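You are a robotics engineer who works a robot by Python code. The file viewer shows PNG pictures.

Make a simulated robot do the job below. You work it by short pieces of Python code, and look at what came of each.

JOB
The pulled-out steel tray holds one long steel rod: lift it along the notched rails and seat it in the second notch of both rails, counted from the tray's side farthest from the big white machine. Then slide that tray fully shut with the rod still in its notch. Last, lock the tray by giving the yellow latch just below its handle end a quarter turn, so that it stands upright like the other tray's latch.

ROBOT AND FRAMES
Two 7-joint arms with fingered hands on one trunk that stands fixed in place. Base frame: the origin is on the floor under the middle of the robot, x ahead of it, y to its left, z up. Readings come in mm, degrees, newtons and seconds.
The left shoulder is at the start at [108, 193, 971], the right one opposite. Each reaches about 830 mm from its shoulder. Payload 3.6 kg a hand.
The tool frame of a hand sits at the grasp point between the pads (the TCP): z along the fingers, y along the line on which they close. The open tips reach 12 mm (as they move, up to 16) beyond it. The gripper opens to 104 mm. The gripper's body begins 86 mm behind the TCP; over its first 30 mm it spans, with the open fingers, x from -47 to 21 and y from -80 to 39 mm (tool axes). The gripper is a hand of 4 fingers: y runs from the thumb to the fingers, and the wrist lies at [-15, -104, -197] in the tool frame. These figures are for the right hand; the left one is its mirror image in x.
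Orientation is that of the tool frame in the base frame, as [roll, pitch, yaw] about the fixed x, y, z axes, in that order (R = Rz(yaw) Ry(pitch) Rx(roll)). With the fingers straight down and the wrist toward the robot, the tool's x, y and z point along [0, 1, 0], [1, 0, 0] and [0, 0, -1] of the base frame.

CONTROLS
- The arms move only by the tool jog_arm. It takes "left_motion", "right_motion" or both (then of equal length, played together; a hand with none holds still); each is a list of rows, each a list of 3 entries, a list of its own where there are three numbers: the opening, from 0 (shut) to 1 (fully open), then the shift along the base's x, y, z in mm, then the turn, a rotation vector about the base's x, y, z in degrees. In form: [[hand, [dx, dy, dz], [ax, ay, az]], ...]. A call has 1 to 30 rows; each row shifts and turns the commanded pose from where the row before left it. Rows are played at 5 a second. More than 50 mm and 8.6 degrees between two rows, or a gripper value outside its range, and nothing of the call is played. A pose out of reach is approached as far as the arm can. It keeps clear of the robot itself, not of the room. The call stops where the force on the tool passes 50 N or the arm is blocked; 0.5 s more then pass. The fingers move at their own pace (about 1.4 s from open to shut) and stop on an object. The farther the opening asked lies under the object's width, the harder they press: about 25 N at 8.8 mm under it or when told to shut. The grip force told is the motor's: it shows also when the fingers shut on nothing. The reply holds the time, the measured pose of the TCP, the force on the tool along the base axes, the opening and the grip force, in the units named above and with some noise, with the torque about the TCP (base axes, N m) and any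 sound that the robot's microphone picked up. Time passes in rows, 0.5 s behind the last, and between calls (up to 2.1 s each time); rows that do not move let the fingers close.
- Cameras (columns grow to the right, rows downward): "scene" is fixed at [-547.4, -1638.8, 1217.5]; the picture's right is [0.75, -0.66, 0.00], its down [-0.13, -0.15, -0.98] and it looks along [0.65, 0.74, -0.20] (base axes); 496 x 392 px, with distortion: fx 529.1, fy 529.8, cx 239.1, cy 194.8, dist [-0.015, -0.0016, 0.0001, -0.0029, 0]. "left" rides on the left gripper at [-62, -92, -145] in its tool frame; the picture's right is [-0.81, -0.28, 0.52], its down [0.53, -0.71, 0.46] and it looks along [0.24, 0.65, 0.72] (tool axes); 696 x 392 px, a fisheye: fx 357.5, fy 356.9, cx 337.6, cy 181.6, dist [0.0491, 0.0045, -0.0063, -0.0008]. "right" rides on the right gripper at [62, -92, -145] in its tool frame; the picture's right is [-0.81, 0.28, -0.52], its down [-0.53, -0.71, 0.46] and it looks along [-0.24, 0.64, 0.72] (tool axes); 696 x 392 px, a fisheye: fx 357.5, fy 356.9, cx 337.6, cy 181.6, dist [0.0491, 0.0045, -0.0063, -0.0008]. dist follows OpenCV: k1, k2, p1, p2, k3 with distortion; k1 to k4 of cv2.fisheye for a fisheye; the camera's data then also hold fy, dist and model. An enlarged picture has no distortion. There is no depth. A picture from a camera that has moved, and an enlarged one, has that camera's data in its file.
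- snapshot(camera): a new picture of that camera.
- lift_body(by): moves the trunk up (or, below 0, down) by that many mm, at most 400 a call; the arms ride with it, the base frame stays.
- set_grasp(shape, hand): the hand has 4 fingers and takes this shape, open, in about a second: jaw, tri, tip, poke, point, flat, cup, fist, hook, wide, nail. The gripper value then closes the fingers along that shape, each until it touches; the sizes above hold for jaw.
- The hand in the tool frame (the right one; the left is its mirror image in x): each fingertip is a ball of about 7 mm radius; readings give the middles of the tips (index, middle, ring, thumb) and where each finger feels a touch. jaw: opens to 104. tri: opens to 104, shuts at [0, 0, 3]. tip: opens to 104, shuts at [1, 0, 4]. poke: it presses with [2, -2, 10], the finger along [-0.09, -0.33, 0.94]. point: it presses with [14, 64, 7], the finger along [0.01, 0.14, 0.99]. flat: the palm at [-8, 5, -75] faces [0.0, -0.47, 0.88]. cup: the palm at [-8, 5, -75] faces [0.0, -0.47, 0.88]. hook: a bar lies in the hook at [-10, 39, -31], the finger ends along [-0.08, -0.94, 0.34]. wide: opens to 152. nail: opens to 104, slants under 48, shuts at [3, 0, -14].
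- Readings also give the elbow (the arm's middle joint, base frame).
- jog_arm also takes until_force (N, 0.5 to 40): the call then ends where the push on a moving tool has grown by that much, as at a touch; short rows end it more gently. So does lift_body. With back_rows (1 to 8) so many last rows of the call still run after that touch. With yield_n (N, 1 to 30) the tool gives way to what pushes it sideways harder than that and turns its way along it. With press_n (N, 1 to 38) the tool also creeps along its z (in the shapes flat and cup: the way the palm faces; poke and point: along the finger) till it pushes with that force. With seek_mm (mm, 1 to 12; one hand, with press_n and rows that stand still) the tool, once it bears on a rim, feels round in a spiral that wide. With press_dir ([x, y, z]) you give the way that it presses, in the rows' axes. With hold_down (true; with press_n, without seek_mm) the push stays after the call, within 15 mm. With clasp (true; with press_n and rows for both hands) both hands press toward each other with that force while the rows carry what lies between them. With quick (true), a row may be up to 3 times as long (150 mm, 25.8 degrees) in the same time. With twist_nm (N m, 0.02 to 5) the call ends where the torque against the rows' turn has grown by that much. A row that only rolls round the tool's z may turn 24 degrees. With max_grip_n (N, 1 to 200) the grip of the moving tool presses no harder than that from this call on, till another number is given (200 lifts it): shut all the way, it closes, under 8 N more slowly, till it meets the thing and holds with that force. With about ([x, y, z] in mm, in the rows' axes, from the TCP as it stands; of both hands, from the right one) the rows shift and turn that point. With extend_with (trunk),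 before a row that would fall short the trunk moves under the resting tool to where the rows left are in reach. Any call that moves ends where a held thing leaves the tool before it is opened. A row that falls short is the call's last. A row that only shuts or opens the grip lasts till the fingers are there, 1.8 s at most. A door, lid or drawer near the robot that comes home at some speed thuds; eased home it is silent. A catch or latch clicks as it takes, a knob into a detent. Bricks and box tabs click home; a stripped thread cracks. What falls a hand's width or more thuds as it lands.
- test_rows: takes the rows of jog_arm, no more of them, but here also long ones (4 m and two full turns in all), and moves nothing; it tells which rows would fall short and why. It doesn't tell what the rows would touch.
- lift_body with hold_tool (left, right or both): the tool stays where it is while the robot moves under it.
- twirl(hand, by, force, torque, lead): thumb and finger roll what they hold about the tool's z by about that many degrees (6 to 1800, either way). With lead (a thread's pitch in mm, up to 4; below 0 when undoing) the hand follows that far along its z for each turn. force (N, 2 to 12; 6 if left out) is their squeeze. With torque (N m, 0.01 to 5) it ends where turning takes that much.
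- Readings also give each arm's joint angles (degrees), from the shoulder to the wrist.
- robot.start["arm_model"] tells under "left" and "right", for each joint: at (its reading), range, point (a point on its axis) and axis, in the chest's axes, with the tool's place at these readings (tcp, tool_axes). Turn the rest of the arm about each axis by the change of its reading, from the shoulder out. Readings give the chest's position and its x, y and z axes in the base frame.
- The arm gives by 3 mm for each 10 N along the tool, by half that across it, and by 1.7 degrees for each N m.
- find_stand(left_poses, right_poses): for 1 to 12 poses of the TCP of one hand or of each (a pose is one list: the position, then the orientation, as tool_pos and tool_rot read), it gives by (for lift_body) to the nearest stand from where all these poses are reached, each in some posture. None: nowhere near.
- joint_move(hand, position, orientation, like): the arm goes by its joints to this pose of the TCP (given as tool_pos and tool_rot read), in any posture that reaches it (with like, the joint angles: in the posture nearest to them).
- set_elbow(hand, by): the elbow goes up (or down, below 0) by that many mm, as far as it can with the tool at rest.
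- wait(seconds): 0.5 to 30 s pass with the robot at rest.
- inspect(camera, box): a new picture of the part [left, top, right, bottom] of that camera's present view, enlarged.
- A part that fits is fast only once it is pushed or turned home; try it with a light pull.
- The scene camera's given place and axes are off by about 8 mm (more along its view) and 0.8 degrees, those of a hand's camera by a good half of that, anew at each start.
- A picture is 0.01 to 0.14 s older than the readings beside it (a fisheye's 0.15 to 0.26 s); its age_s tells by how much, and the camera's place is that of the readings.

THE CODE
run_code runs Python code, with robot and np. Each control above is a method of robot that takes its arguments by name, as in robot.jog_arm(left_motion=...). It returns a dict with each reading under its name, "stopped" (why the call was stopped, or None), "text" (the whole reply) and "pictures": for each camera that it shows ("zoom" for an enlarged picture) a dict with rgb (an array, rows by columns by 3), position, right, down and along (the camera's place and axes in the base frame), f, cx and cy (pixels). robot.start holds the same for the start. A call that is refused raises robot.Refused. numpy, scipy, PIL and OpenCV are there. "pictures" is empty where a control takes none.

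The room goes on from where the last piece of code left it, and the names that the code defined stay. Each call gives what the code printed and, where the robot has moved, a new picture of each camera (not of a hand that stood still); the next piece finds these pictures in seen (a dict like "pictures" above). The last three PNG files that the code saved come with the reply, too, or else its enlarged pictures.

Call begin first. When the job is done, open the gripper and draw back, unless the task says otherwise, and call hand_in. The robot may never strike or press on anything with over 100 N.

Request:
begin()

```text
The code runs in /workdir/runs/start0.
time: 0.0
left_tool_pos: [480.0, -72.6, 1062.6]
left_tool_rot: [180.0, -0.1, 89.9]
left_ft_force: [0.4, -0.1, -0.4]
left_wrist_torque: [-0.01, 0.0, 0.0]
left_grip_width: 103.9
left_gripper_force: 0.1
left_shape: jaw
left_fingertips: [[-6.4, 58.3, 3.2], [11.5, 59.2, 3.6], [28.6, 60.3, 0.9], [0.4, -58.7, 2.4]]
left_joint angles: [158.1, 6.7, -66.7, 90.2, -98.9, 112.1, -100.0]
left_elbow: [376.3, 204.2, 1131.1]
right_tool_pos: [275.6, -424.3, 1024.4]
right_tool_rot: [-180.0, -0.1, 90.0]
right_ft_force: [-0.7, -0.5, -0.5]
right_wrist_torque: [0.01, -0.02, 0.02]
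right_grip_width: 103.7
right_gripper_force: 0.2
right_shape: jaw
right_fingertips: [[6.1, 58.0, 3.7], [-10.8, 59.1, 3.9], [-28.1, 59.3, 0.0], [-0.6, -59.3, 2.1]]
right_joint angles: [-25.5, 75.9, 132.4, 118.6, 108.6, -115.2, 19.7]
right_elbow: [51.3, -500.4, 966.7]
trunk travel left (down, up): [-200.0, 336.0]
chest position: [92.8, -0.5, 984.3]
chest axes: [[0.7722, 0.0, -0.6354], [0.0, 1.0, 0.0], [0.6354, 0.0, 0.7722]]
at 0 s; pictures: scene, right, left
```

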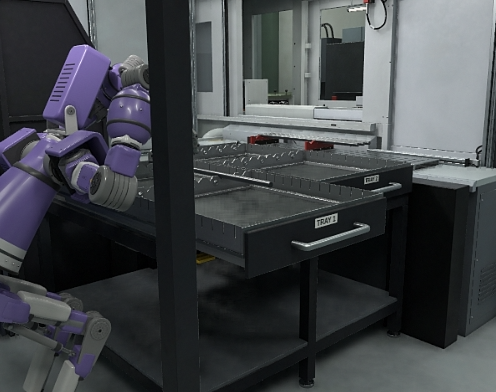

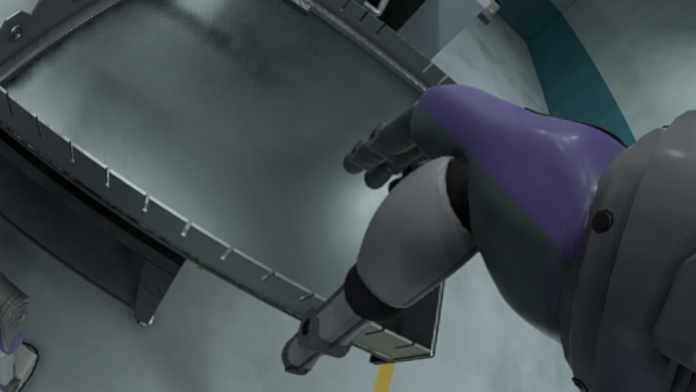

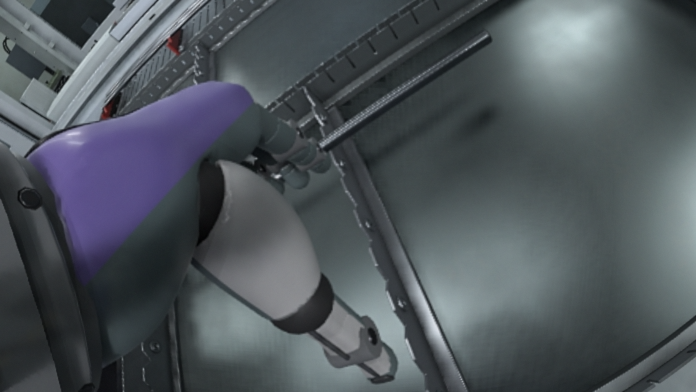

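```python
print(robot.start.keys())
print(robot.start['arm_model'])
for k,v in robot.start['pictures'].items():
    print(k,{a:b for a,b in v.items() if a!='rgb'})
from PIL import Image
r=robot.inspect(camera='scene',box=[130,120,430,300])
print(r['text'])
Image.fromarray(r['pictures']['zoom']['rgb']).save('a.png')
r=robot.inspect(camera='scene',box=[130,140,290,230])
Image.fromarray(r['pictures']['zoom']['rgb']).save('b.png')
r=robot.inspect(camera='scene',box=[180,160,420,320])
Image.fromarray(r['pictures']['zoom']['rgb']).save('c.png')
```

```text
dict_keys(['stopped', 'text', 'time', 'left_tool_pos', 'left_tool_rot', 'left_ft_force', 'left_wrist_torque', 'left_grip_width', 'left_gripper_force', 'left_shape', 'left_fingertips', 'left_joint angles', 'left_elbow', 'right_tool_pos', 'right_tool_rot', 'right_ft_force', 'right_wrist_torque', 'right_grip_width', 'right_gripper_force', 'right_shape', 'right_fingertips', 'right_joint angles', 'right_elbow', 'trunk travel left (down, up)', 'chest position', 'chest axes', 'pictures', 'arm_model'])
{'left': {'at': [158.1, 6.74, -66.7, 90.19, -98.91, 112.08, -100.03], 'range': [[-66.0, 170.0], [-23.0, 147.0], [-147.0, 147.0], [2.0, 144.0], [-164.0, 164.0], [-115.0, 115.0], [-172.0, 172.0]], 'point': [[20.0, 124.6, 0.0], [20.0, 192.6, 0.0], [54.7, 203.6, 86.2], [126.1, 202.6, 294.7], [106.6, 121.9, 344.1], [42.4, -56.8, 392.0], [95.9, -56.8, 379.1]], 'axis': [[0.0, -1.0, 0.0], [-0.9278, 0.0, 0.373], [-0.3705, -0.1174, -0.9214], [0.8695, -0.3927, -0.2996], [0.3279, 0.9125, -0.2445], [0.2303, 0.1738, 0.9575], [-0.9723, 0.0002, 0.2339]], 'slides': [False, False, False, False, False, False, False], 'tcp': [248.4, -71.9, 306.2], 'tool_axes': [[0.0003, 1.0, 0.0004], [0.7719, -0.0005, 0.6358], [0.6358, 0.0001, -0.7719]]}, 'right': {'at':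 [-25.5, 75.92, 132.42, 118.55, 108.6, -115.17, 19.75], 'range': [[-66.0, 170.0], [-23.0, 147.0], [-147.0, 147.0], [2.0, 144.0], [-164.0, 164.0], [-115.0, 115.0], [-172.0, 172.0]], 'point': [[20.0, -124.6, 0.0], [20.0, -192.6, 0.0], [10.2, -283.4, -20.6], [-21.4, -500.5, -41.2], [-48.0, -499.6, 51.7], [-89.9, -439.7, 233.4], [-36.4, -439.7, 220.5]], 'axis': [[0.0, -1.0, 0.0], [-0.9026, 0.0, 0.4306], [-0.1047, -0.97, -0.2196], [-0.948, 0.1641, -0.2727], [-0.2139, 0.3059, 0.9277], [0.0791, -0.9412, 0.3285], [0.9722, 0.0, -0.2342]], 'slides': [False, False, False, False, False, False, False], 'tcp': [116.1, -424.7, 147.5], 'tool_axes': [[0.0, 1.0, -0.0001], [0.7722, 0.0, 0.6354], [0.6354, -0.0001, -0.7722]]}}
scene {'position': array([ -547.4, -1638.8,  1217.5]), 'right': array([ 0.7502, -0.6612,  0.    ]), 'down': array([-0.1319, -0.1496, -0.9799]), 'along': array([ 0.6479,  0.7351, -0.1994]), 'f': 529.1, 'cx': 239.1, 'cy': 194.8, 'fy': 529.8, 'dist': array([-0.015 , -0.0016,  0.0001, -0.0029,  0.    ]), 'model': 'radial', 'age_s': 0.082}
right {'position': array([ 184.4, -363.9, 1169.4]), 'right': array([ 0.2764, -0.8095,  0.5179]), 'down': array([-0.7132, -0.5339, -0.4541]), 'along': array([ 0.6442, -0.2438, -0.725 ]), 'f': 357.5, 'cx': 337.6, 'cy': 181.6, 'fy': 356.9, 'dist': array([ 0.0491,  0.0045, -0.0063, -0.0008]), 'model': 'fisheye', 'age_s': 0.177}
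left {'position': array([ 386.7, -134.6, 1209.2]), 'right': array([-0.2753, -0.8098, -0.518 ]), 'down': array([-0.712 ,  0.5338, -0.4561]), 'along': array([ 0.6459,  0.2433, -0.7237]), 'f': 357.5, 'cx': 337.6, 'cy': 181.6, 'fy': 356.9, 'dist': array([ 0.0491,  0.0045, -0.0063, -0.0008]), 'model': 'fisheye', 'age_s': 0.188}
1.65 times; it has an f, cx and cy of its own
at 0 s; pictures: a.png, b.png, c.png
```

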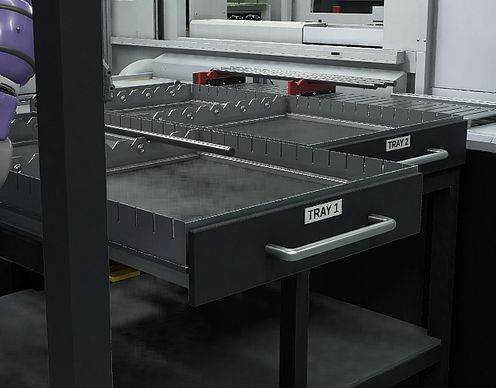

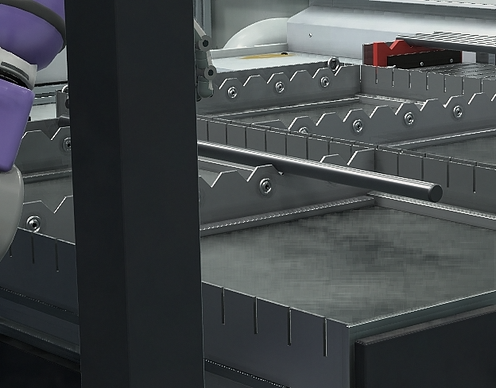

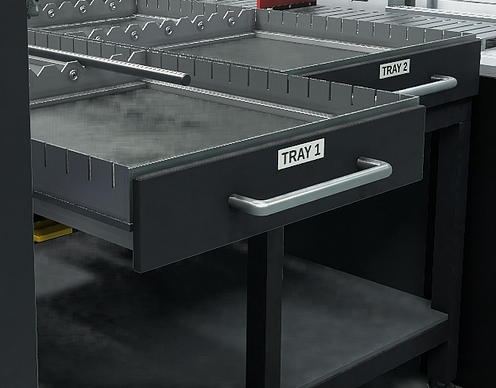

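```python
import cv2
from scipy.spatial.transform import Rotation as Rot
np.set_printoptions(precision=1,suppress=True)
def ray(c,u,v):
    K=np.array([[c['f'],0,c['cx']],[0,c.get('fy',c['f']),c['cy']],[0,0,1.]])
    p=np.array([[[u,v]]],float)
    m=c.get('model')
    if m=='fisheye':
        x,y=(u-c['cx'])/c['f'],(v-c['cy'])/c['fy']
        td=np.hypot(x,y); k=c['dist']; th=td
        for i in range(30):
            f=th*(1+k[0]*th**2+k[1]*th**4+k[2]*th**6+k[3]*th**8)-td
            df=1+3*k[0]*th**2+5*k[1]*th**4+7*k[2]*th**6+9*k[3]*th**8
            th-=f/df
        s=np.sin(th)/max(td,1e-9)
        d=np.array([x*s,y*s,np.cos(th)])
    elif m=='radial':
        q=cv2.undistortPoints(p,K,np.array(c['dist'],float))[0,0]; d=np.array([q[0],q[1],1])
    else:
        d=np.array([(u-c['cx'])/c['f'],(v-c['cy'])/c.get('fy',c['f']),1])
    w=d[0]*np.array(c['right'])+d[1]*np.array(c['down'])+d[2]*np.array(c['along'])
    return np.array(c['position'],float),w/np.linalg.norm(w)
def proj(c,P):
    d=np.array(P,float)-np.array(c['position']); x,y,z=d@c['right'],d@c['down'],d@c['along']
    m=c.get('model')
    if m=='fisheye':
        r=np.hypot(x,y); th=np.arctan2(r,z);k=c['dist']
        td=th*(1+k[0]*th**2+k[1]*th**4+k[2]*th**6+k[3]*th**8)
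        return np.array([c['cx']+c['f']*td*x/r,c['cy']+c['fy']*td*y/r])
    if m=='radial':
        K=np.array([[c['f'],0,c['cx']],[0,c['fy'],c['cy']],[0,0,1.]])
        return cv2.projectPoints(np.array([[x,y,z]]),np.zeros(3),np.zeros(3),K,np.array(c['dist'],float))[0][0,0]
    return np.array([c['cx']+c['f']*x/z,c['cy']+c.get('fy',c['f'])*y/z])
def onplane(c,u,v,ax,val):
    o,d=ray(c,u,v); return o+d*(val-o[ax])/d[ax]
def tri(*obs):
    A=np.zeros((3,3));b=np.zeros(3);rs=[]
    for c,u,v in obs:
        o,d=ray(c,u,v);M=np.eye(3)-np.outer(d,d);A+=M;b+=M@o;rs.append((o,M))
    P=np.linalg.solve(A,b)
    return P,[round(float(np.linalg.norm(M@(P-o))),1) for o,M in rs]
def zoom(cam,box,name):
    r=robot.inspect(camera=cam,box=box); z=r['pictures']['zoom']
    Image.fromarray(z['rgb']).save(name); return z
S0=robot.start['pictures']
z1=zoom('left',[250,0,530,200],'a.png')
z2=zoom('scene',[150,140,290,230],'b.png')
z3=zoom('scene',[170,220,270,290],'c.png')
print({a:b for a,b in z1.items() if a!='rgb'})
print(tri((S0['scene'],271,185),(S0['left'],489,38)))
```

```text
{'position': array([ 386.7, -134.6, 1209.2]), 'right': array([-0.3, -0.8, -0.5]), 'down': array([-0.7,  0.5, -0.5]), 'along': array([ 0.6,  0.2, -0.7]), 'f': 765.2, 'cx': 206.3, 'cy': 557.8, 'age_s': 0.188}
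(array([ 771.6, -308.4,  866.8]), [7.8, 7.8])
at 0 s; pictures: a.png, b.png, c.png
```

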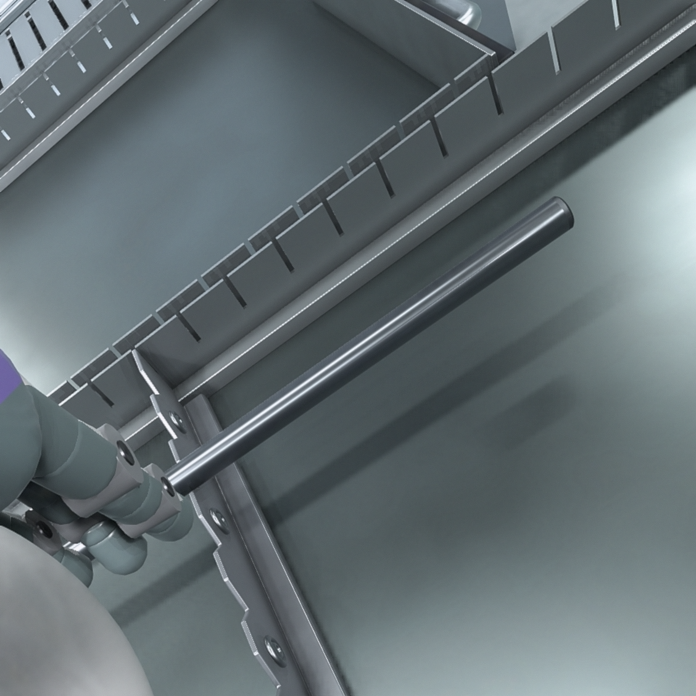

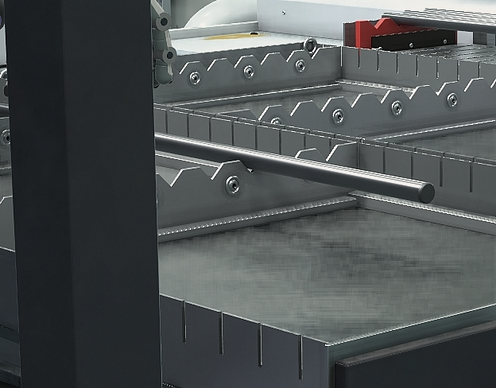

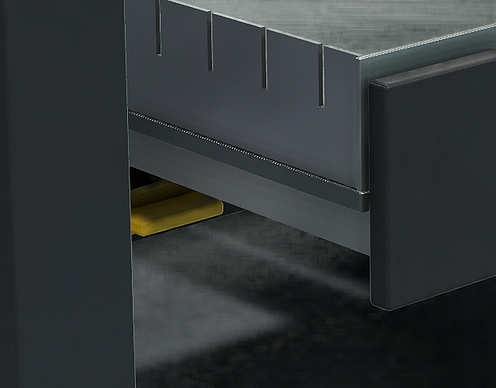

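```python
z4=zoom('right',[300,240,500,392],'a.png')
z5=zoom('right',[0,0,300,330],'b.png')
z6=zoom('right',[300,0,600,200],'c.png')
print(tri((z3,357,58),(S0['right'],434,352)))
for u,v in [(245,226),(384,191),(190,215)]:
    print(onplane(S0['scene'],u,v,2,870))
for u,v in [(434,352),(0,88),(150,196),(445,283),(445,75),(365,10)]:
    print(onplane(S0['right'],u,v,2,870))
```

```text
(array([ 322.9, -657.7,  861.9]), [4.6, 4.6])
[ 329.1 -667.2  870. ]
[ 997.3 -637.1  870. ]
[ 294.1 -478.2  870. ]
[ 315.  -645.6  870. ]
[ 314.7 -117.8  870. ]
[ 315.5 -308.   870. ]
[ 407.1 -646.9  870. ]
[ 869.2 -601.7  870. ]
[ 875.6 -387.3  870. ]
at 0 s; pictures: a.png, b.png, c.png
```

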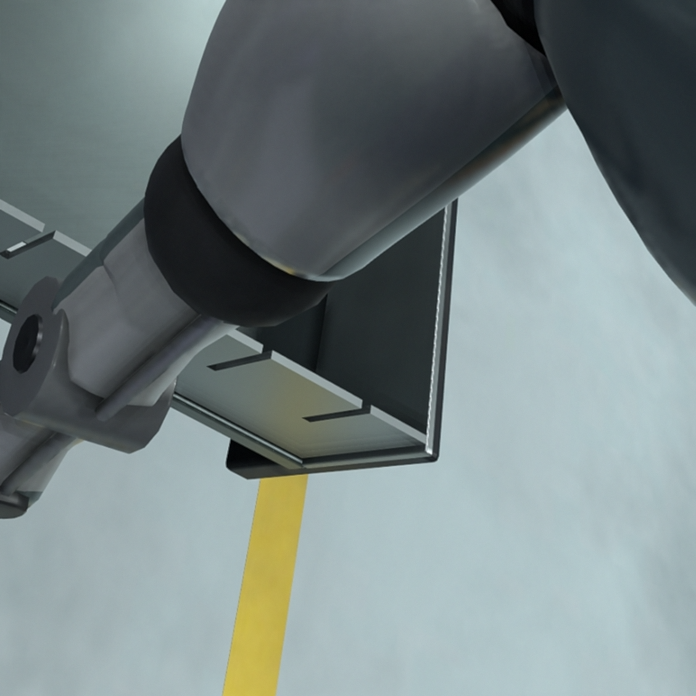

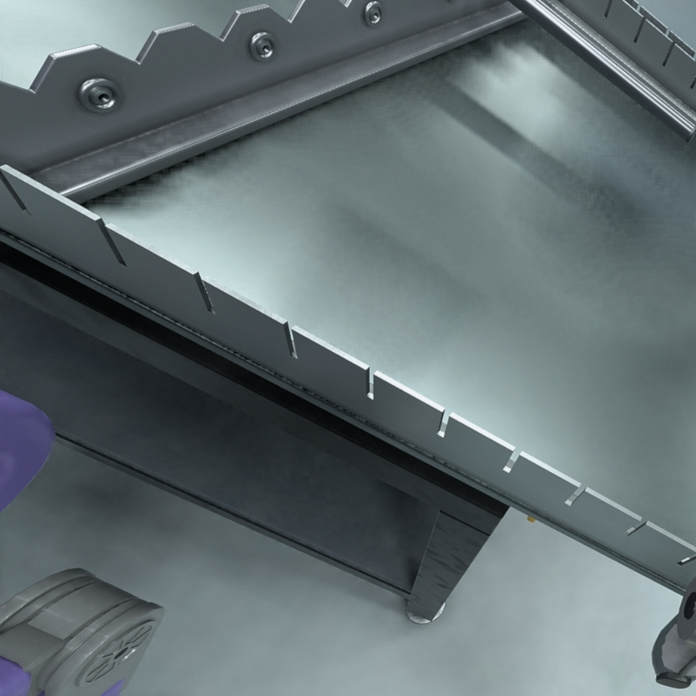

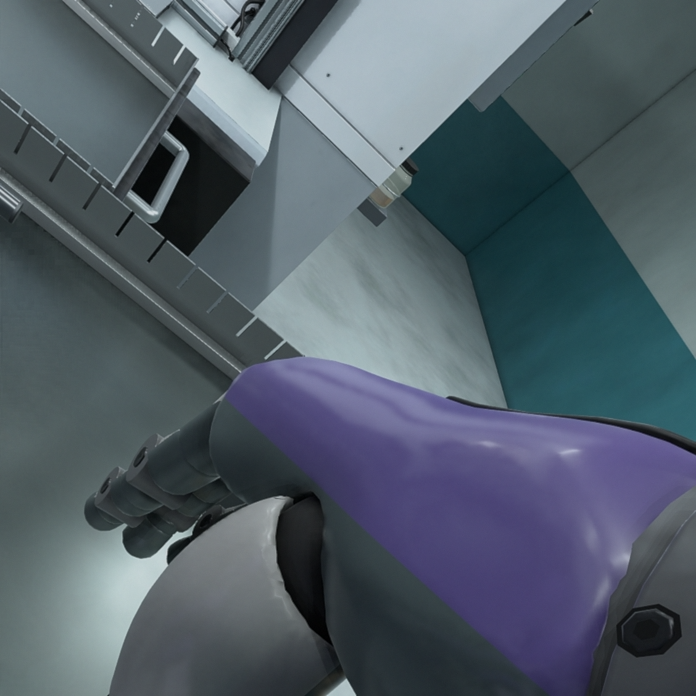

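```python
last=dict(robot.start)
def Rm(e): return Rot.from_euler('xyz',e,degrees=True)
def upd(r):
    for k,v in r.items():
        if k!='pictures': last[k]=v
    return r
def brief(r,h):
    print('t',r.get('time'),'stop',r['stopped'],'|',h,'pos',r[h+'_tool_pos'],'rot',r[h+'_tool_rot'],'F',r[h+'_ft_force'],'T',r[h+'_wrist_torque'],'w',r[h+'_grip_width'],'gf',r[h+'_gripper_force'],'q',r[h+'_joint angles'],'elb',r[h+'_elbow'])
    for l in r['text'].split('\n'):
        if not l.startswith(('left_','right_','time','chest','trunk travel')): print('   >',l)
G={'left':1.0,'right':1.0}
def rows_to(h,pos=None,R=None,g=None,step=30,astep=6,p0=None,R0=None):
    p0=np.array(last[h+'_tool_pos']) if p0 is None else np.array(p0,float)
    R0=Rm(last[h+'_tool_rot']) if R0 is None else R0
    d=np.zeros(3) if pos is None else np.array(pos,float)-p0
    rv=np.zeros(3) if R is None else (R*R0.inv()).as_rotvec(degrees=True)
    n=max(1,int(np.ceil(np.linalg.norm(d)/step)),int(np.ceil(np.linalg.norm(rv)/astep)))
    g=G[h] if g is None else g
    return [[g,(d/n).tolist(),(rv/n).tolist()] for i in range(n)]
def jog(h,rows,quiet=False,**kw):
    for i in range(0,len(rows),30):
        r=upd(robot.jog_arm(**{h+'_motion':rows[i:i+30]},**kw))
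        G[h]=rows[min(i+29,len(rows)-1)][0]
        if r['stopped']: break
    if not quiet: brief(r,h)
    return r
def move(h,pos=None,R=None,g=None,step=30,astep=6,quiet=False,**kw):
    return jog(h,rows_to(h,pos,R,g,step,astep),quiet=quiet,**kw)
def test(h,rows):
    r=robot.test_rows(**{h+'_motion':rows}); print(r['text']); return r
def snap(c): return robot.snapshot(camera=c)['pictures'][c]
RD=Rm([180,0,90])
rows=rows_to('left',[500,300,1100],RD)
test('left',rows)
```

```text
every row is in reach
left fingertips at the last pose, as now bent (base frame): [[557.0, 295.0, 1097.0], [558.0, 312.0, 1096.0], [559.0, 329.0, 1100.0], [440.0, 301.0, 1098.0]]
at 0 s; pictures: scene
```

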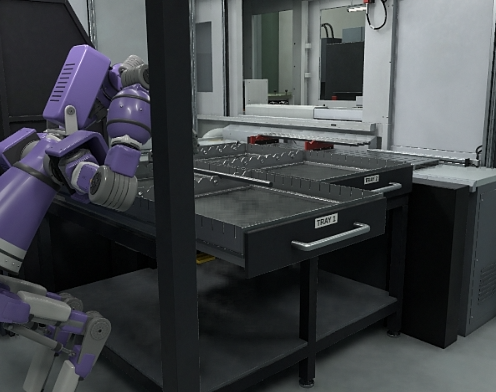

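```python
r=move('left',[500,130,1100],RD)
```

```text
t 1.9 stop None | left pos [499.0, 131.0, 1098.1] rot [180.0, -0.1, 89.8] F [0.2, 0.4, 0.2] T [0.02, -0.02, -0.01] w 103.9 gf 0.0 q [158.0, 37.3, -62.7, 99.0, -93.4, 112.8, -120.6] elb [333.5, 360.3, 1108.2]
   > left joints allow a turn about the tool's z of: [50.0, -20.0]
at 2 s; pictures: scene, left
```

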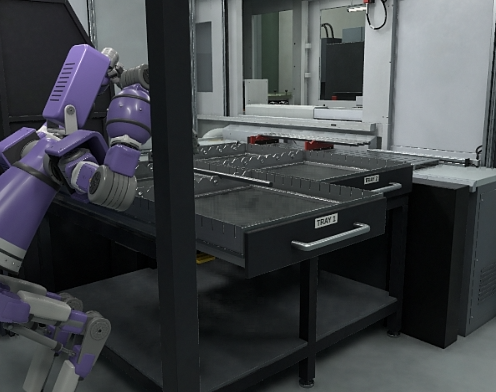

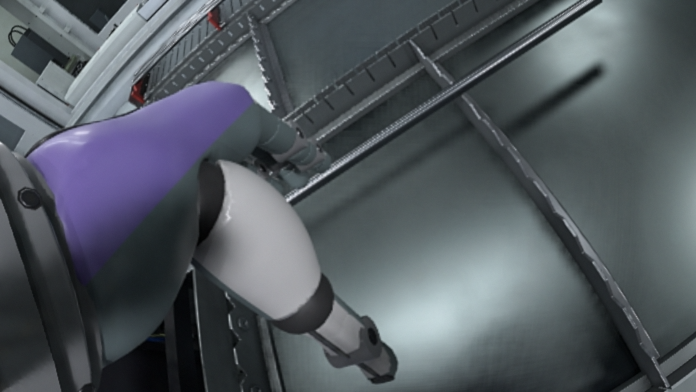

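```python
L1=seen['left']
zL1=zoom('left',[380,0,696,392],'a.png')
r=move('left',[500,380,1100],RD)
L2=snap('left')
zL2=zoom('left',[300,0,600,392],'b.png')
```

```text
t 4.2 stop None | left pos [498.9, 381.8, 1101.3] rot [180.0, 0.0, 89.8] F [-0.2, -0.3, -0.8] T [0.01, 0.01, 0.0] w 103.9 gf 0.0 q [155.6, 63.6, -58.6, 85.9, -96.6, 111.2, -160.2] elb [246.6, 462.0, 1058.3]
   > left joints allow a turn about the tool's z of: [10.0, -30.0]
at 4 s; pictures: scene, left, a.png, b.png
```

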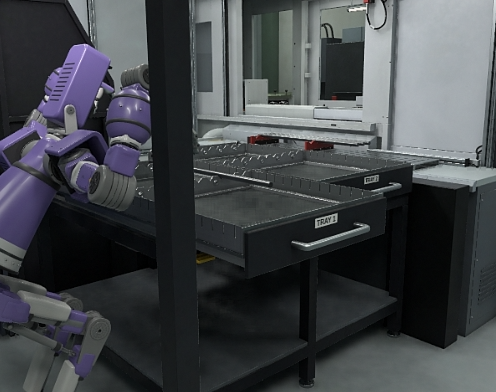

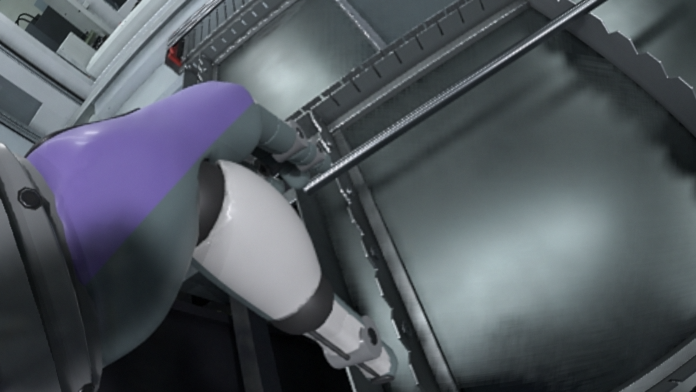

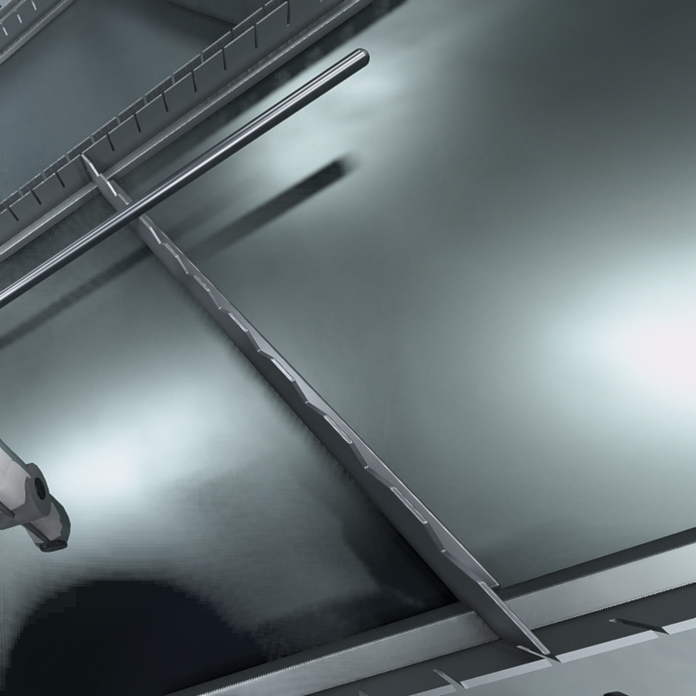

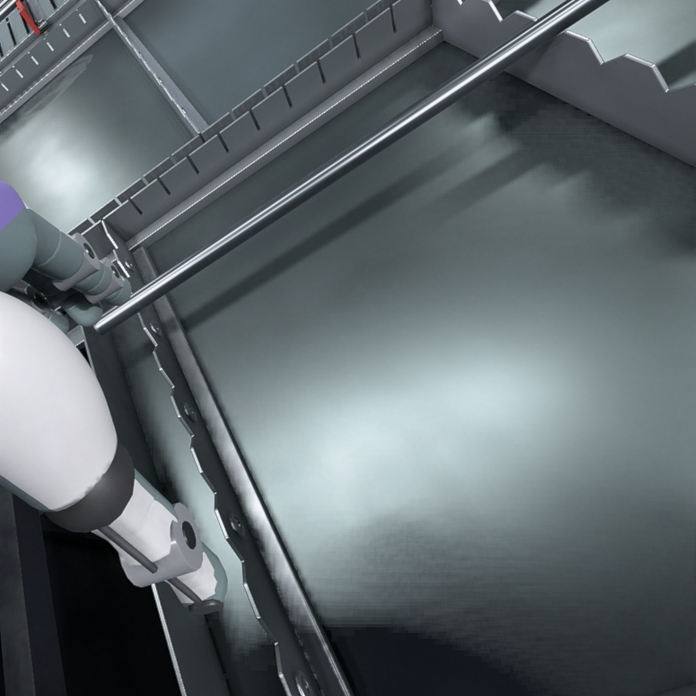

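```python
def projN(c,P):
    d=P-np.array(c['position']); x,y,z=d@c['right'],d@c['down'],d@c['along']
    m=c.get('model')
    if m=='fisheye':
        r=np.hypot(x,y)+1e-9; th=np.arctan2(r,z);k=c['dist']
        td=th*(1+k[0]*th**2+k[1]*th**4+k[2]*th**6+k[3]*th**8)
        u,v=c['cx']+c['f']*td*x/r,c['cy']+c['fy']*td*y/r
        bad=th>1.4
    else:
        zz=np.maximum(z,1e-3);a,b=x/zz,y/zz
        if m=='radial':
            k=c['dist'];r2=a*a+b*b;s=1+k[0]*r2+k[1]*r2**2
            a,b=a*s+2*k[2]*a*b+k[3]*(r2+2*a*a),b*s+k[2]*(r2+2*b*b)+2*k[3]*a*b
        u,v=c['cx']+c['f']*a,c['cy']+c.get('fy',c['f'])*b
        bad=z<=0
    u=np.where(bad,-1,u);v=np.where(bad,-1,v)
    return u.astype(np.float32),v.astype(np.float32)
def rect(c,ax,val,ur,vr,s=1.0,grid=50,gain=1.0):
    # ax: plane normal axis. ur=(axis,from,to), vr=(axis,from,to)
    nu=int(abs(ur[2]-ur[1])*s);nv=int(abs(vr[2]-vr[1])*s)
    U,V=np.meshgrid(np.linspace(ur[1],ur[2],nu+1),np.linspace(vr[1],vr[2],nv+1))
    P=np.zeros(U.shape+(3,));P[...,ax]=val;P[...,ur[0]]=U;P[...,vr[0]]=V
    u,v=projN(c,P)
    im=cv2.remap(np.ascontiguousarray(c['rgb']),u,v,cv2.INTER_CUBIC)
    im=np.clip(im.astype(float)*gain,0,255).astype(np.uint8)
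    if grid:
        for t in np.arange(np.ceil(min(ur[1:])/grid)*grid,max(ur[1:]),grid):
            i=int(round((t-ur[1])/(ur[2]-ur[1])*nu));cv2.line(im,(i,0),(i,8),(255,255,0),1);cv2.putText(im,str(int(t)),(i-12,20),0,0.35,(255,255,0),1)
            for t2 in np.arange(np.ceil(min(vr[1:])/grid)*grid,max(vr[1:]),grid):
                j=int(round((t2-vr[1])/(vr[2]-vr[1])*nv));cv2.circle(im,(i,j),1,(255,255,0),-1)
        for t in np.arange(np.ceil(min(vr[1:])/grid)*grid,max(vr[1:]),grid):
            j=int(round((t-vr[1])/(vr[2]-vr[1])*nv));cv2.line(im,(0,j),(8,j),(255,255,0),1);cv2.putText(im,str(int(t)),(10,j+4),0,0.35,(255,255,0),1)
    return im
def save(im,n): Image.fromarray(im).save(n)
print(tri((z1,565,212),(zL1,364,55)))
print(tri((z1,135,350),(zL1,82,154)))
save(rect(L1,2,865,(1,600,-450),(0,1000,250),0.9),'a.png')
save(rect(L2,2,865,(1,600,-450),(0,1000,250),0.9),'b.png')
save(rect(S0['left'],2,865,(1,600,-450),(0,1000,250),0.9),'c.png')
```

```text
(array([ 766.6, -305.6,  864.9]), [0.1, 0.1])
(array([929.9, -25.3, 862.4]), [0.3, 0.3])
at 4 s; pictures: a.png, b.png, c.png
```

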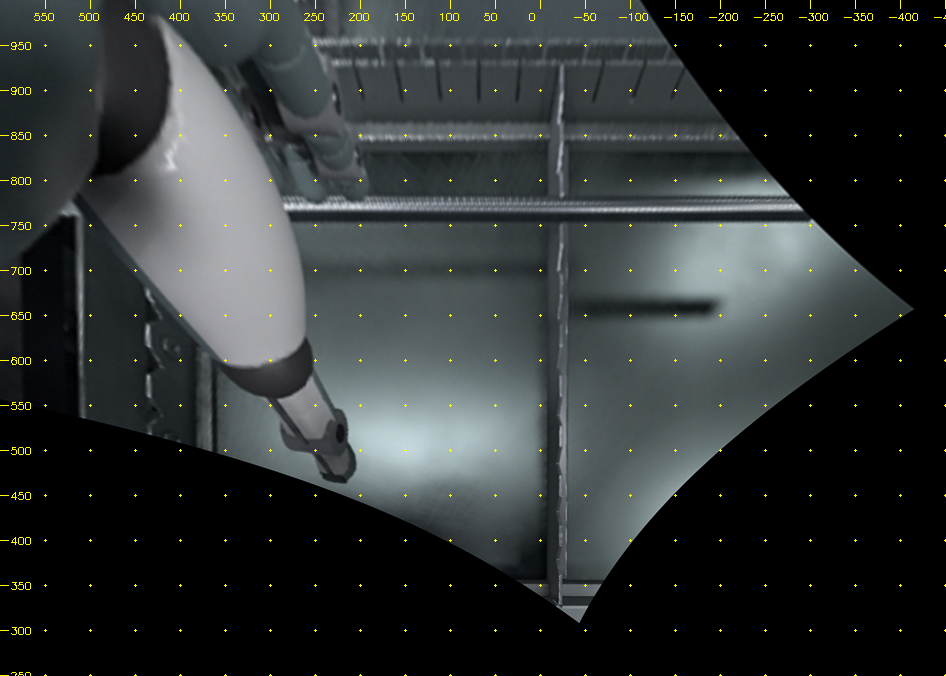

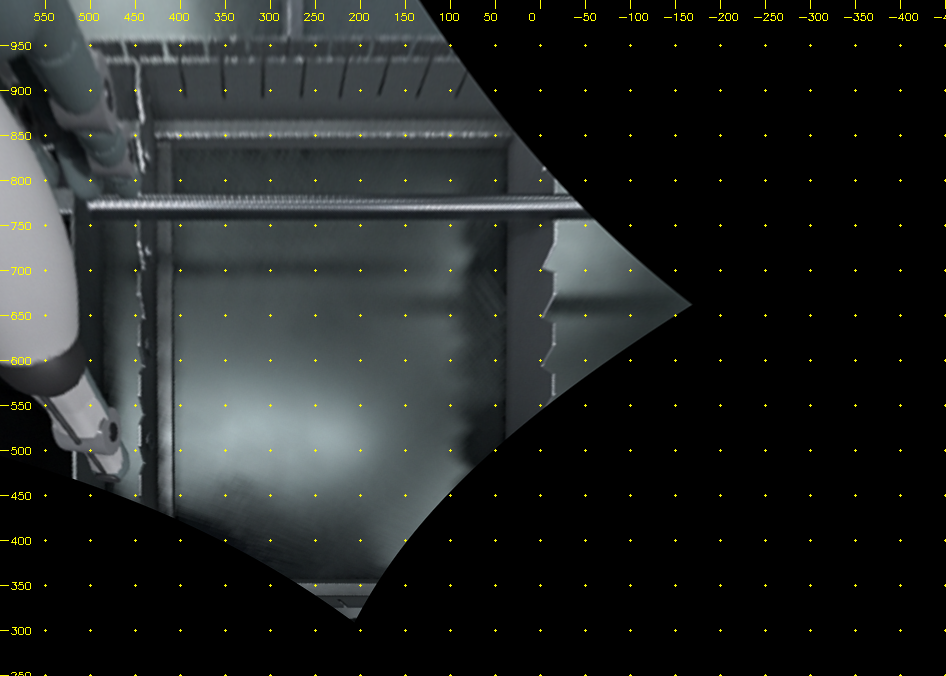

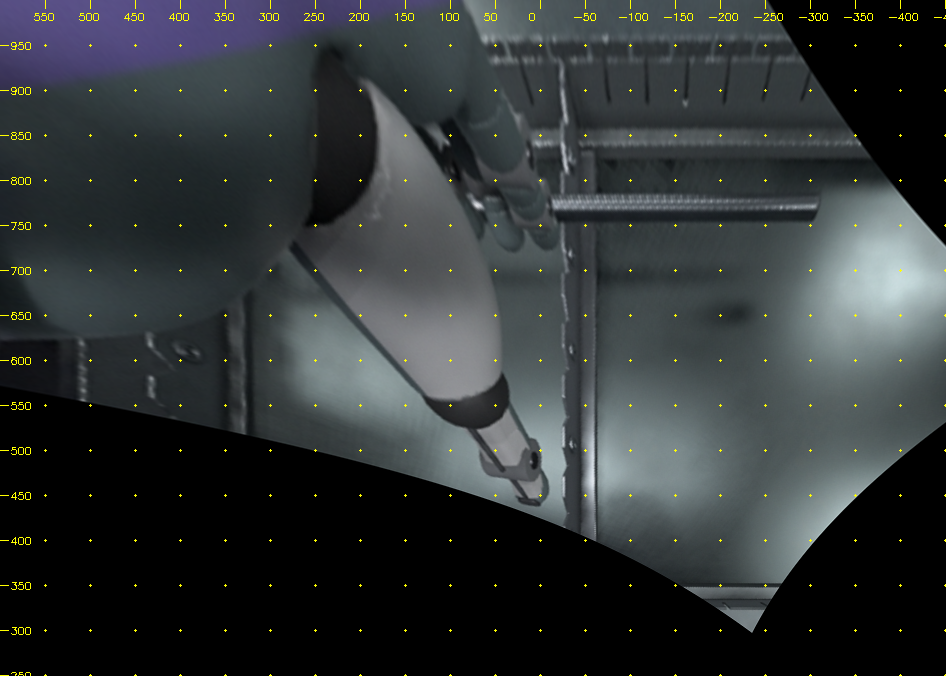

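```python
a=rect(S0['right'],1,-24,(0,280,980),(2,920,740),1.4)
b=rect(L2,1,-20,(0,280,980),(2,920,740),1.4)
c=rect(L1,1,436,(0,280,980),(2,920,740),1.4)
d=rect(S0['left'],1,436,(0,280,980),(2,920,740),1.4)
save(np.vstack([a,b,c,d]),'a.png')
a=rect(z5,1,-24,(0,280,980),(2,920,740),1.4)
b=rect(z2,1,-24,(0,280,980),(2,920,740),1.4)
c=rect(S0['scene'],1,-24,(0,280,980),(2,920,740),1.4)
save(np.vstack([a,b,c]),'b.png')
```

```text
at 4 s; pictures: a.png, b.png
```

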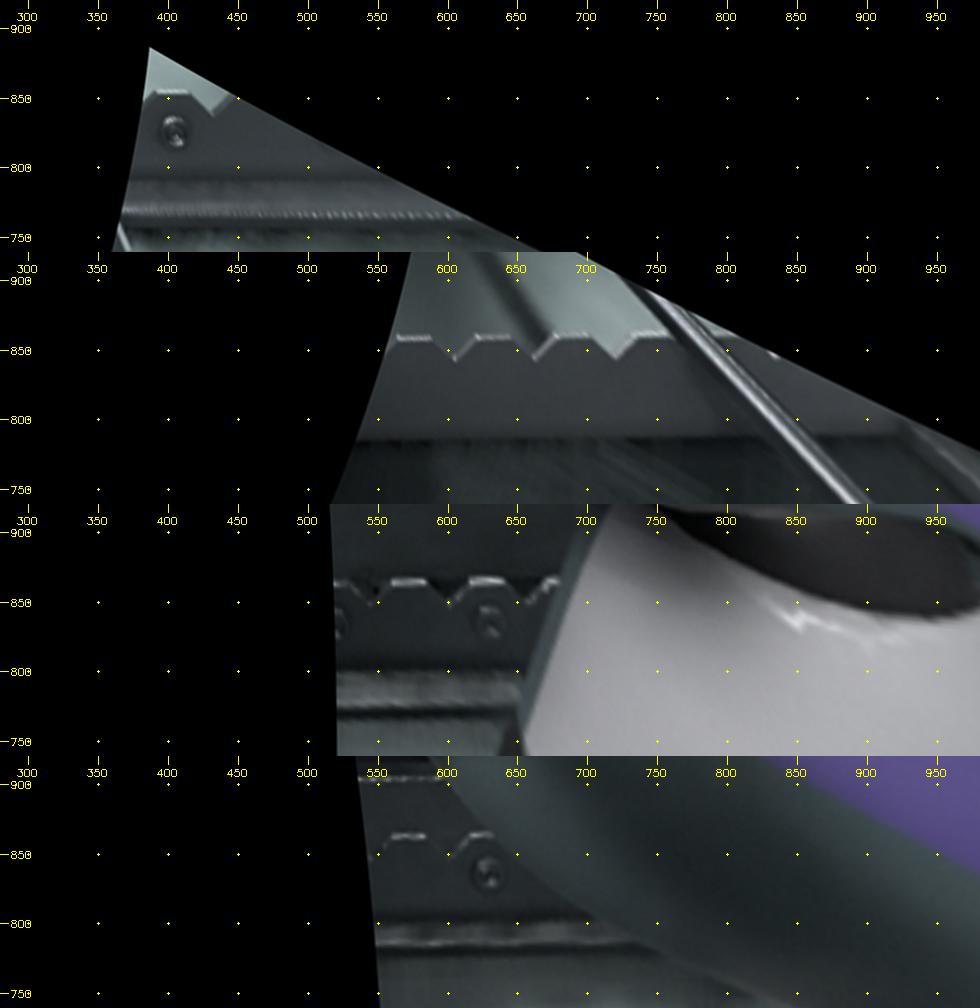

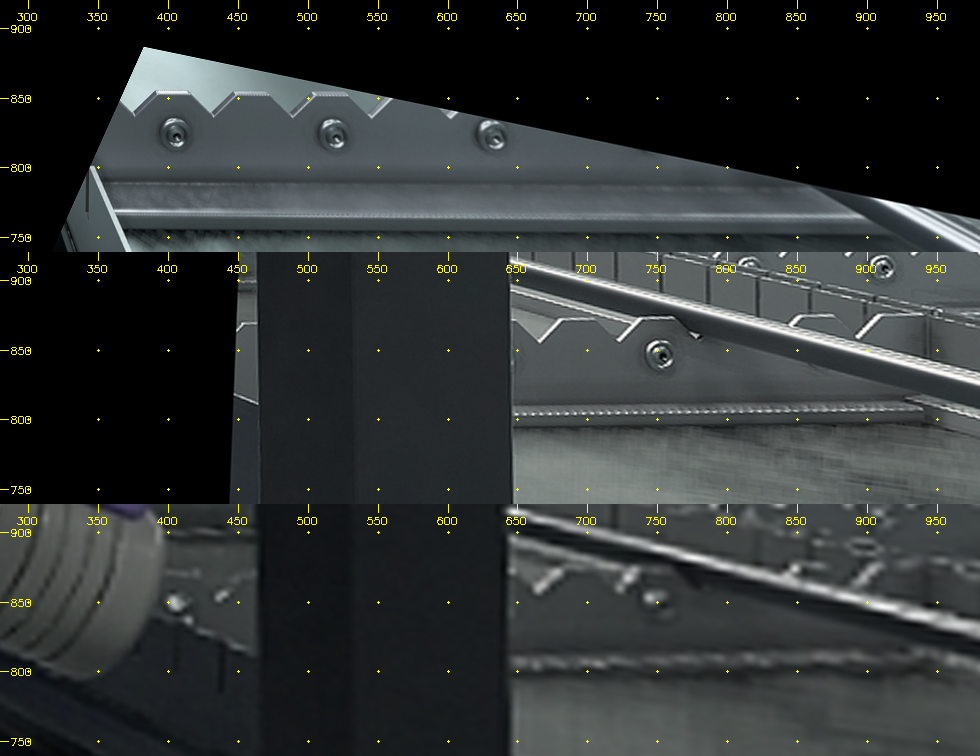

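```python
YL,YR=295,-100
lp=[[x,YL,z,180,0,90] for x,z in [(770,858),(770,940),(432,940),(432,858)]]
rp=[[x,YR,z,180,0,90] for x,z in [(770,858),(770,940),(432,940),(432,858)]]
r=robot.find_stand(left_poses=lp,right_poses=rp);print(r['text'])
def path(h,pts,R=None,step=4000):
    p=np.array(last[h+'_tool_pos']);R0=Rm(last[h+'_tool_rot']);rows=[]
    for q in pts:
        rows+=rows_to(h,q,R,p0=p,R0=R0,step=step,astep=180);p=np.array(q,float)
        if R is not None:R0=R
    return rows
test('left',path('left',[[770,YL,960],[770,YL,858],[770,YL,920],[432,YL,920],[432,YL,858]],RD))
test('right',path('right',[[770,YR,960],[770,YR,858],[770,YR,920],[432,YR,920],[432,YR,858]],RD))
```

```text
by: None
left hand would fall short: row 1 (row 1: joint 7 at its end (1 is at the shoulder); short by 19.0 mm and 0.0 degrees; another posture of the arm reaches the last pose; with extend_with the robot looks for a place from which the rows are in reach)
left fingertips at the last pose, as now bent (base frame): [[492.0, 287.0, 855.0], [493.0, 304.0, 854.0], [493.0, 321.0, 858.0], [375.0, 293.0, 856.0]]
right hand would fall short: row 1, 2, 3, 4 (row 1: joint 2 at its end (1 is at the shoulder); short by 101.0 mm and 0.0 degrees; another posture of the arm reaches the last pose; with extend_with the robot looks for a place from which the rows are in reach)
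right fingertips at the last pose, as now bent (base frame): [[491.0, -94.0, 855.0], [492.0, -111.0, 854.0], [492.0, -128.0, 858.0], [374.0, -100.0, 856.0]]
at 4 s; pictures: scene
```

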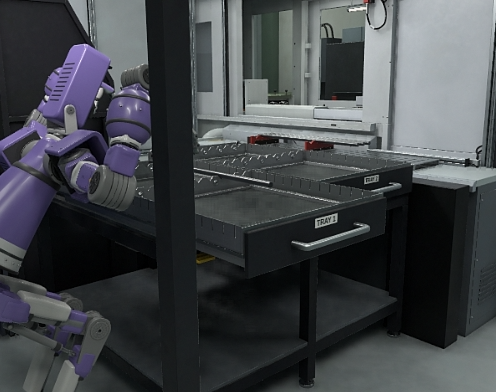

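```python
from scipy.optimize import least_squares
AM=robot.start['arm_model']
def chest():
    return np.array(last['chest position'],float),np.array(last['chest axes'],float).T
def fk(h,q,ch=None,full=False):
    m=AM[h];R=np.eye(3);t=np.zeros(3);pts=[]
    for i in range(7):
        a=np.array(m['axis'][i]);a=a/np.linalg.norm(a);p=np.array(m['point'][i])
        pts.append(R@p+t)
        Ri=Rot.from_rotvec(a*np.radians(q[i]-m['at'][i])).as_matrix()
        t=R@(p-Ri@p)+t;R=R@Ri
    cp,cR=chest() if ch is None else ch
    P=cp+cR@(R@np.array(m['tcp'])+t);RR=cR@R@np.array(m['tool_axes']).T
    if full: return P,RR,[cp+cR@p for p in pts]
    return P,RR
for h in ['left','right']:
    P,R,pts=fk(h,last[h+'_joint angles'],full=True);print(P,last[h+'_tool_pos'],Rot.from_matrix(R).as_euler('xyz',degrees=True),pts[3],last[h+'_elbow'],pts[5])
def ik(h,P,R,q0,ch=None,margin=3,wreg=0.002):
    rg=np.array(AM[h]['range']);lo=rg[:,0]+margin;hi=rg[:,1]-margin;mid=(lo+hi)/2
    Rt=R.as_matrix()
    def f(q):
        p,r=fk(h,q,ch)
        return np.r_[p-P,5*Rot.from_matrix(r@Rt.T).as_rotvec(degrees=True),wreg*100*((q-mid)/((hi-lo)/2))**3]
    s=least_squares(f,np.clip(q0,lo+.1,hi-.1),bounds=(lo,hi),max_nfev=60)
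    return s.x,np.linalg.norm(s.fun[:6])
def sols(h,P,R,n=16,ch=None):
    rg=np.array(AM[h]['range']);out=[]
    rs=np.random.RandomState(0)
    for i in range(n):
        q,e=ik(h,np.array(P,float),R,rs.uniform(rg[:,0],rg[:,1]),ch,wreg=0.02)
        if e<2 and not any(np.abs(q-o).max()<15 for o in out): out.append(q)
    for q in out: print('  ',h,P,q,'elbow',fk(h,q,ch,True)[2][3])
    return out
import time;t=time.time()
for h,y in [('left',YL),('right',YR)]:
    for x in (770,432):
        sols(h,[x,y,858],RD)
print(time.time()-t)
for p in lp+rp:
    h='left' if p in lp else 'right'
    print(p,robot.find_stand(**{h+'_poses':[p]})['text'])
```

```text
[ 500.1  381.7 1100.3] [498.9, 381.8, 1101.3] [180.    0.1  89.9] [ 246.  461. 1058.] [246.6, 462.0, 1058.3] [ 395.6  397.3 1297.4]
[ 276.6 -424.8 1024. ] [275.6, -424.5, 1024.3] [-180.    -0.1   90. ] [  48.3 -500.1  966.5] [46.7, -497.6, 968.7] [ 172.1 -440.1 1221.2]
   left [770, 295, 858] [124.8  30.2 -54.2  45.8  56.7 -73.8   9.1] elbow [390.3 329.2 967.8]
   left [770, 295, 858] [ 135.    33.6  -83.    45.8 -101.8   64.4 -166.7] elbow [ 382.4  341.3 1004. ]
   left [770, 295, 858] [116.2   6.   16.8  45.8  -6.3 -85.7 -16.2] elbow [416.  233.5 930.2]
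   left [770, 295, 858] [137.  -10.2  88.   45.8 109.4  67.9 141.1] elbow [ 417.6  166.1 1015.5]
   left [432, 295, 858] [ 11.1  87.9  49.4 139.8  77.2 -80.5  49.1] elbow [130.  505.2 973.6]
   left [432, 295, 858] [  60.   109.    -9.4  139.8  -98.3   59.1 -126.7] elbow [ 101.   489.2 1074. ]
   left [432, 295, 858] [   9.    88.    51.5  139.8 -102.8   80.4 -130.9] elbow [129.8 505.2 974.1]
   right [770, -100, 858] [128.1  14.1 -65.9  50.   53.4 -75.8  32.5] elbow [ 417.5 -242.9  978.1]
   right [770, -100, 858] [ 136.9   16.1  -88.    50.  -108.6   67.4 -142.9] elbow [ 413.3 -251.2 1014.6]
   right [770, -100, 858] [119.8   8.2 -41.4  50.   32.4 -83.2  24.4] elbow [ 419.2 -217.7  943. ]
9.758121013641357
[770, 295, 858, 180, 0, 90] by: None
[770, 295, 940, 180, 0, 90] by: None
[432, 295, 940, 180, 0, 90] by: 0.0
[432, 295, 858, 180, 0, 90] by: 0.0
[770, -100, 858, 180, 0, 90] by: 0.0
[770, -100, 940, 180, 0, 90] by: None
[432, -100, 940, 180, 0, 90] by: 0.0
[432, -100, 858, 180, 0, 90] by: 0.0
at 4 s; pictures: scene
```

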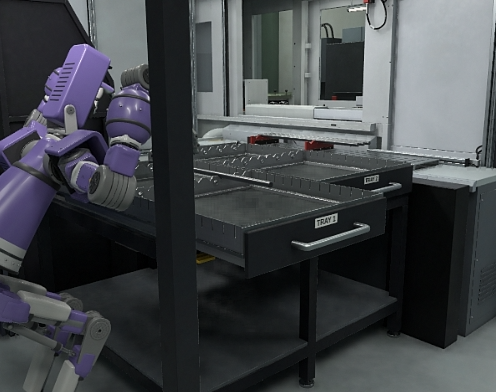

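```python
CH0=chest()
r=upd(robot.lift_body(by=100));print(r['text'])
CH1=chest()
for ch in (CH0,CH1): print(ch[0]+ch[1]@np.array([20,192.6,0]))
```

```text
time: 6.0
left_tool_pos: [500.8, 380.9, 1201.0]
left_tool_rot: [-179.8, -0.1, 90.2]
left_ft_force: [-0.6, 0.6, -0.9]
left_wrist_torque: [-0.02, 0.02, 0.01]
left_grip_width: 103.9
left_gripper_force: 0.1
left_shape: jaw
left_fingertips: [[-6.4, 58.3, 3.2], [11.5, 59.2, 3.6], [28.6, 60.3, 0.9], [0.4, -58.7, 2.4]]
left_joint angles: [144.6, 57.4, -48.8, 80.7, -104.5, 114.7, -163.0]
left_elbow: [256.6, 445.4, 1147.6]
right_tool_pos: [276.3, -423.8, 1122.3]
right_tool_rot: [-180.0, -0.1, 90.0]
right_ft_force: [0.1, -0.3, 0.1]
right_wrist_torque: [-0.01, -0.04, -0.01]
right_grip_width: 103.7
right_gripper_force: 0.0
right_shape: jaw
right_fingertips: [[6.1, 58.0, 3.7], [-10.8, 59.1, 3.9], [-28.1, 59.3, 0.0], [-0.6, -59.3, 2.1]]
right_joint angles: [-23.9, 79.7, 124.8, 117.1, 105.4, -115.5, 20.6]
right_elbow: [47.0, -501.9, 1066.9]
trunk travel left (down, up): [-300.0, 236.0]
chest position: [71.1, 0.2, 1079.3]
chest axes: [[0.8251, 0.0, -0.5649], [0.0, 1.0, 0.0], [0.5649, 0.0, 0.8251]]
[108.3 192.6 973.1]
[  87.6  192.8 1068. ]
at 6 s; pictures: scene, right, left
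```

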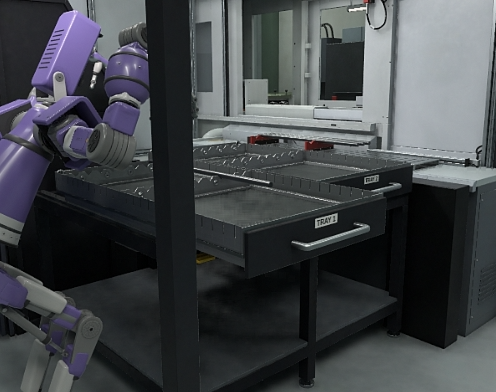

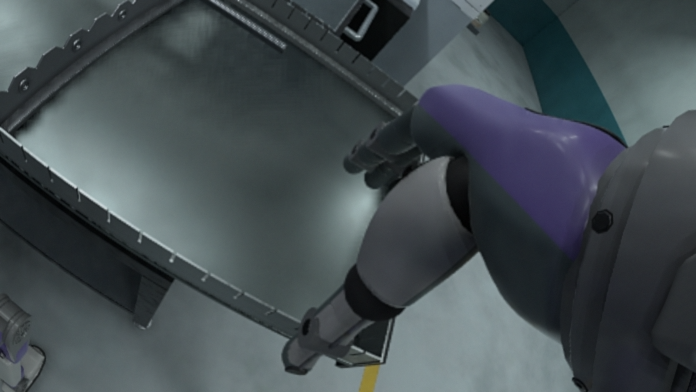

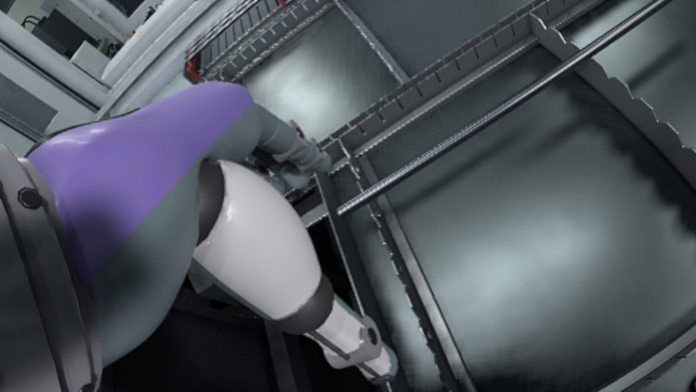

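```python
L3=seen['left'];R3=seen['right']
zL3=zoom('left',[300,130,420,250],'a.png')
zR3=zoom('right',[200,0,320,100],'b.png')
def RT(t): return Rot.from_rotvec([0,-t,0],degrees=True)*RD   # t>0: fingers lean forward
print(RT(15).as_matrix(),RT(15).as_euler('xyz',degrees=True))
for h,y in [('left',YL),('right',YR)]:
    sols(h,[770,y,858],RT(15)); sols(h,[432,y,858],RT(-5))
```

```text
[[ 0.   1.   0.3]
 [ 1.  -0.   0. ]
 [ 0.   0.3 -1. ]] [165.   0.  90.]
   left [770, 295, 858] [ 99.6  36.  -48.   61.6  44.4 -52.2  18.4] elbow [336.6 358.6 974.6]
   left [770, 295, 858] [ 122.4   41.8  -96.    61.6 -115.    35.7 -144.9] elbow [ 339.2  379.3 1056.1]
   left [770, 295, 858] [ 89.4  18.5  -7.4  61.6  20.9 -63.8  -2.7] elbow [347.5 288.  921. ]
   left [770, 295, 858] [ -44.3  141.9   56.2   61.7 -102.8   24.6 -137.3] elbow [ 346.1  366.4 1103. ]
   left [770, 295, 858] [ 93.9  30.3 -31.6  61.6  35.9 -57.4  10.9] elbow [339.1 336.8 948.8]
   left [770, 295, 858] [ 113.1   41.4  -77.5   61.6 -122.5   42.2 -150.6] elbow [ 336.7  377.9 1024.7]
   left [770, 295, 858] [132.3 -14.2 116.2  61.6 123.1  42.7 107.1] elbow [ 395.4  141.7 1097.5]
   left [770, 295, 858] [119.6 -17.1  90.5  61.6 136.9  53.1 118.8] elbow [ 393.3  129.  1042.2]
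   left [432, 295, 858] [ 76.8  86.5 -42.2 135.3  63.9 -70.9  51.4] elbow [ 129.6  503.  1054. ]
   left [432, 295, 858] [ 18.8 101.5   9.2 135.3  65.6 -57.7  58.2] elbow [ 133.3  497.6 1124.4]
   left [432, 295, 858] [  90.6   87.1  -56.5  135.3 -115.9   70.  -128.1] elbow [ 129.6  503.2 1059.2]
   left [432, 295, 858] [  21.6  108.4    2.9  135.3 -114.2   50.9 -118. ] elbow [ 138.2  488.3 1159.2]
   left [432, 295, 858] [ 56.1  83.4 -19.8 135.3  63.2 -74.3  49.6] elbow [ 129.9  501.6 1035.9]
   right [770, -100, 858] [105.8  19.7 -63.1  64.8  30.5 -60.   45.3] elbow [ 378.5 -273.1  983.8]
   right [770, -100, 858] [ 124.2   22.4  -99.2   64.8 -131.5   48.  -116.8] elbow [ 387.  -284.7 1062.2]
   right [770, -100, 858] [ 92.1   6.7 -28.3  64.8   9.3 -66.9  24.2] elbow [ 364.6 -214.7  923.2]
   right [432, -100, 858] [123.7  47.7 -90.4 138.3  57.1 -90.2  90.7] elbow [ 319.4 -403.3 1065.2]
   right [432, -100, 858] [-32.2 136.3  64.  138.3  61.1 -74.4 100.1] elbow [ 316.5 -388.9 1153. ]
   right [432, -100, 858] [ 127.8   47.5  -94.7  138.3 -122.1   87.7  -87.7] elbow [ 319.5 -402.9 1079.5]
   right [432, -100, 858] [ -31.   136.8   62.7  138.3 -118.7   73.5  -79.3] elbow [ 316.1 -387.2 1157.7]
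at 6 s; pictures: a.png, b.png
```

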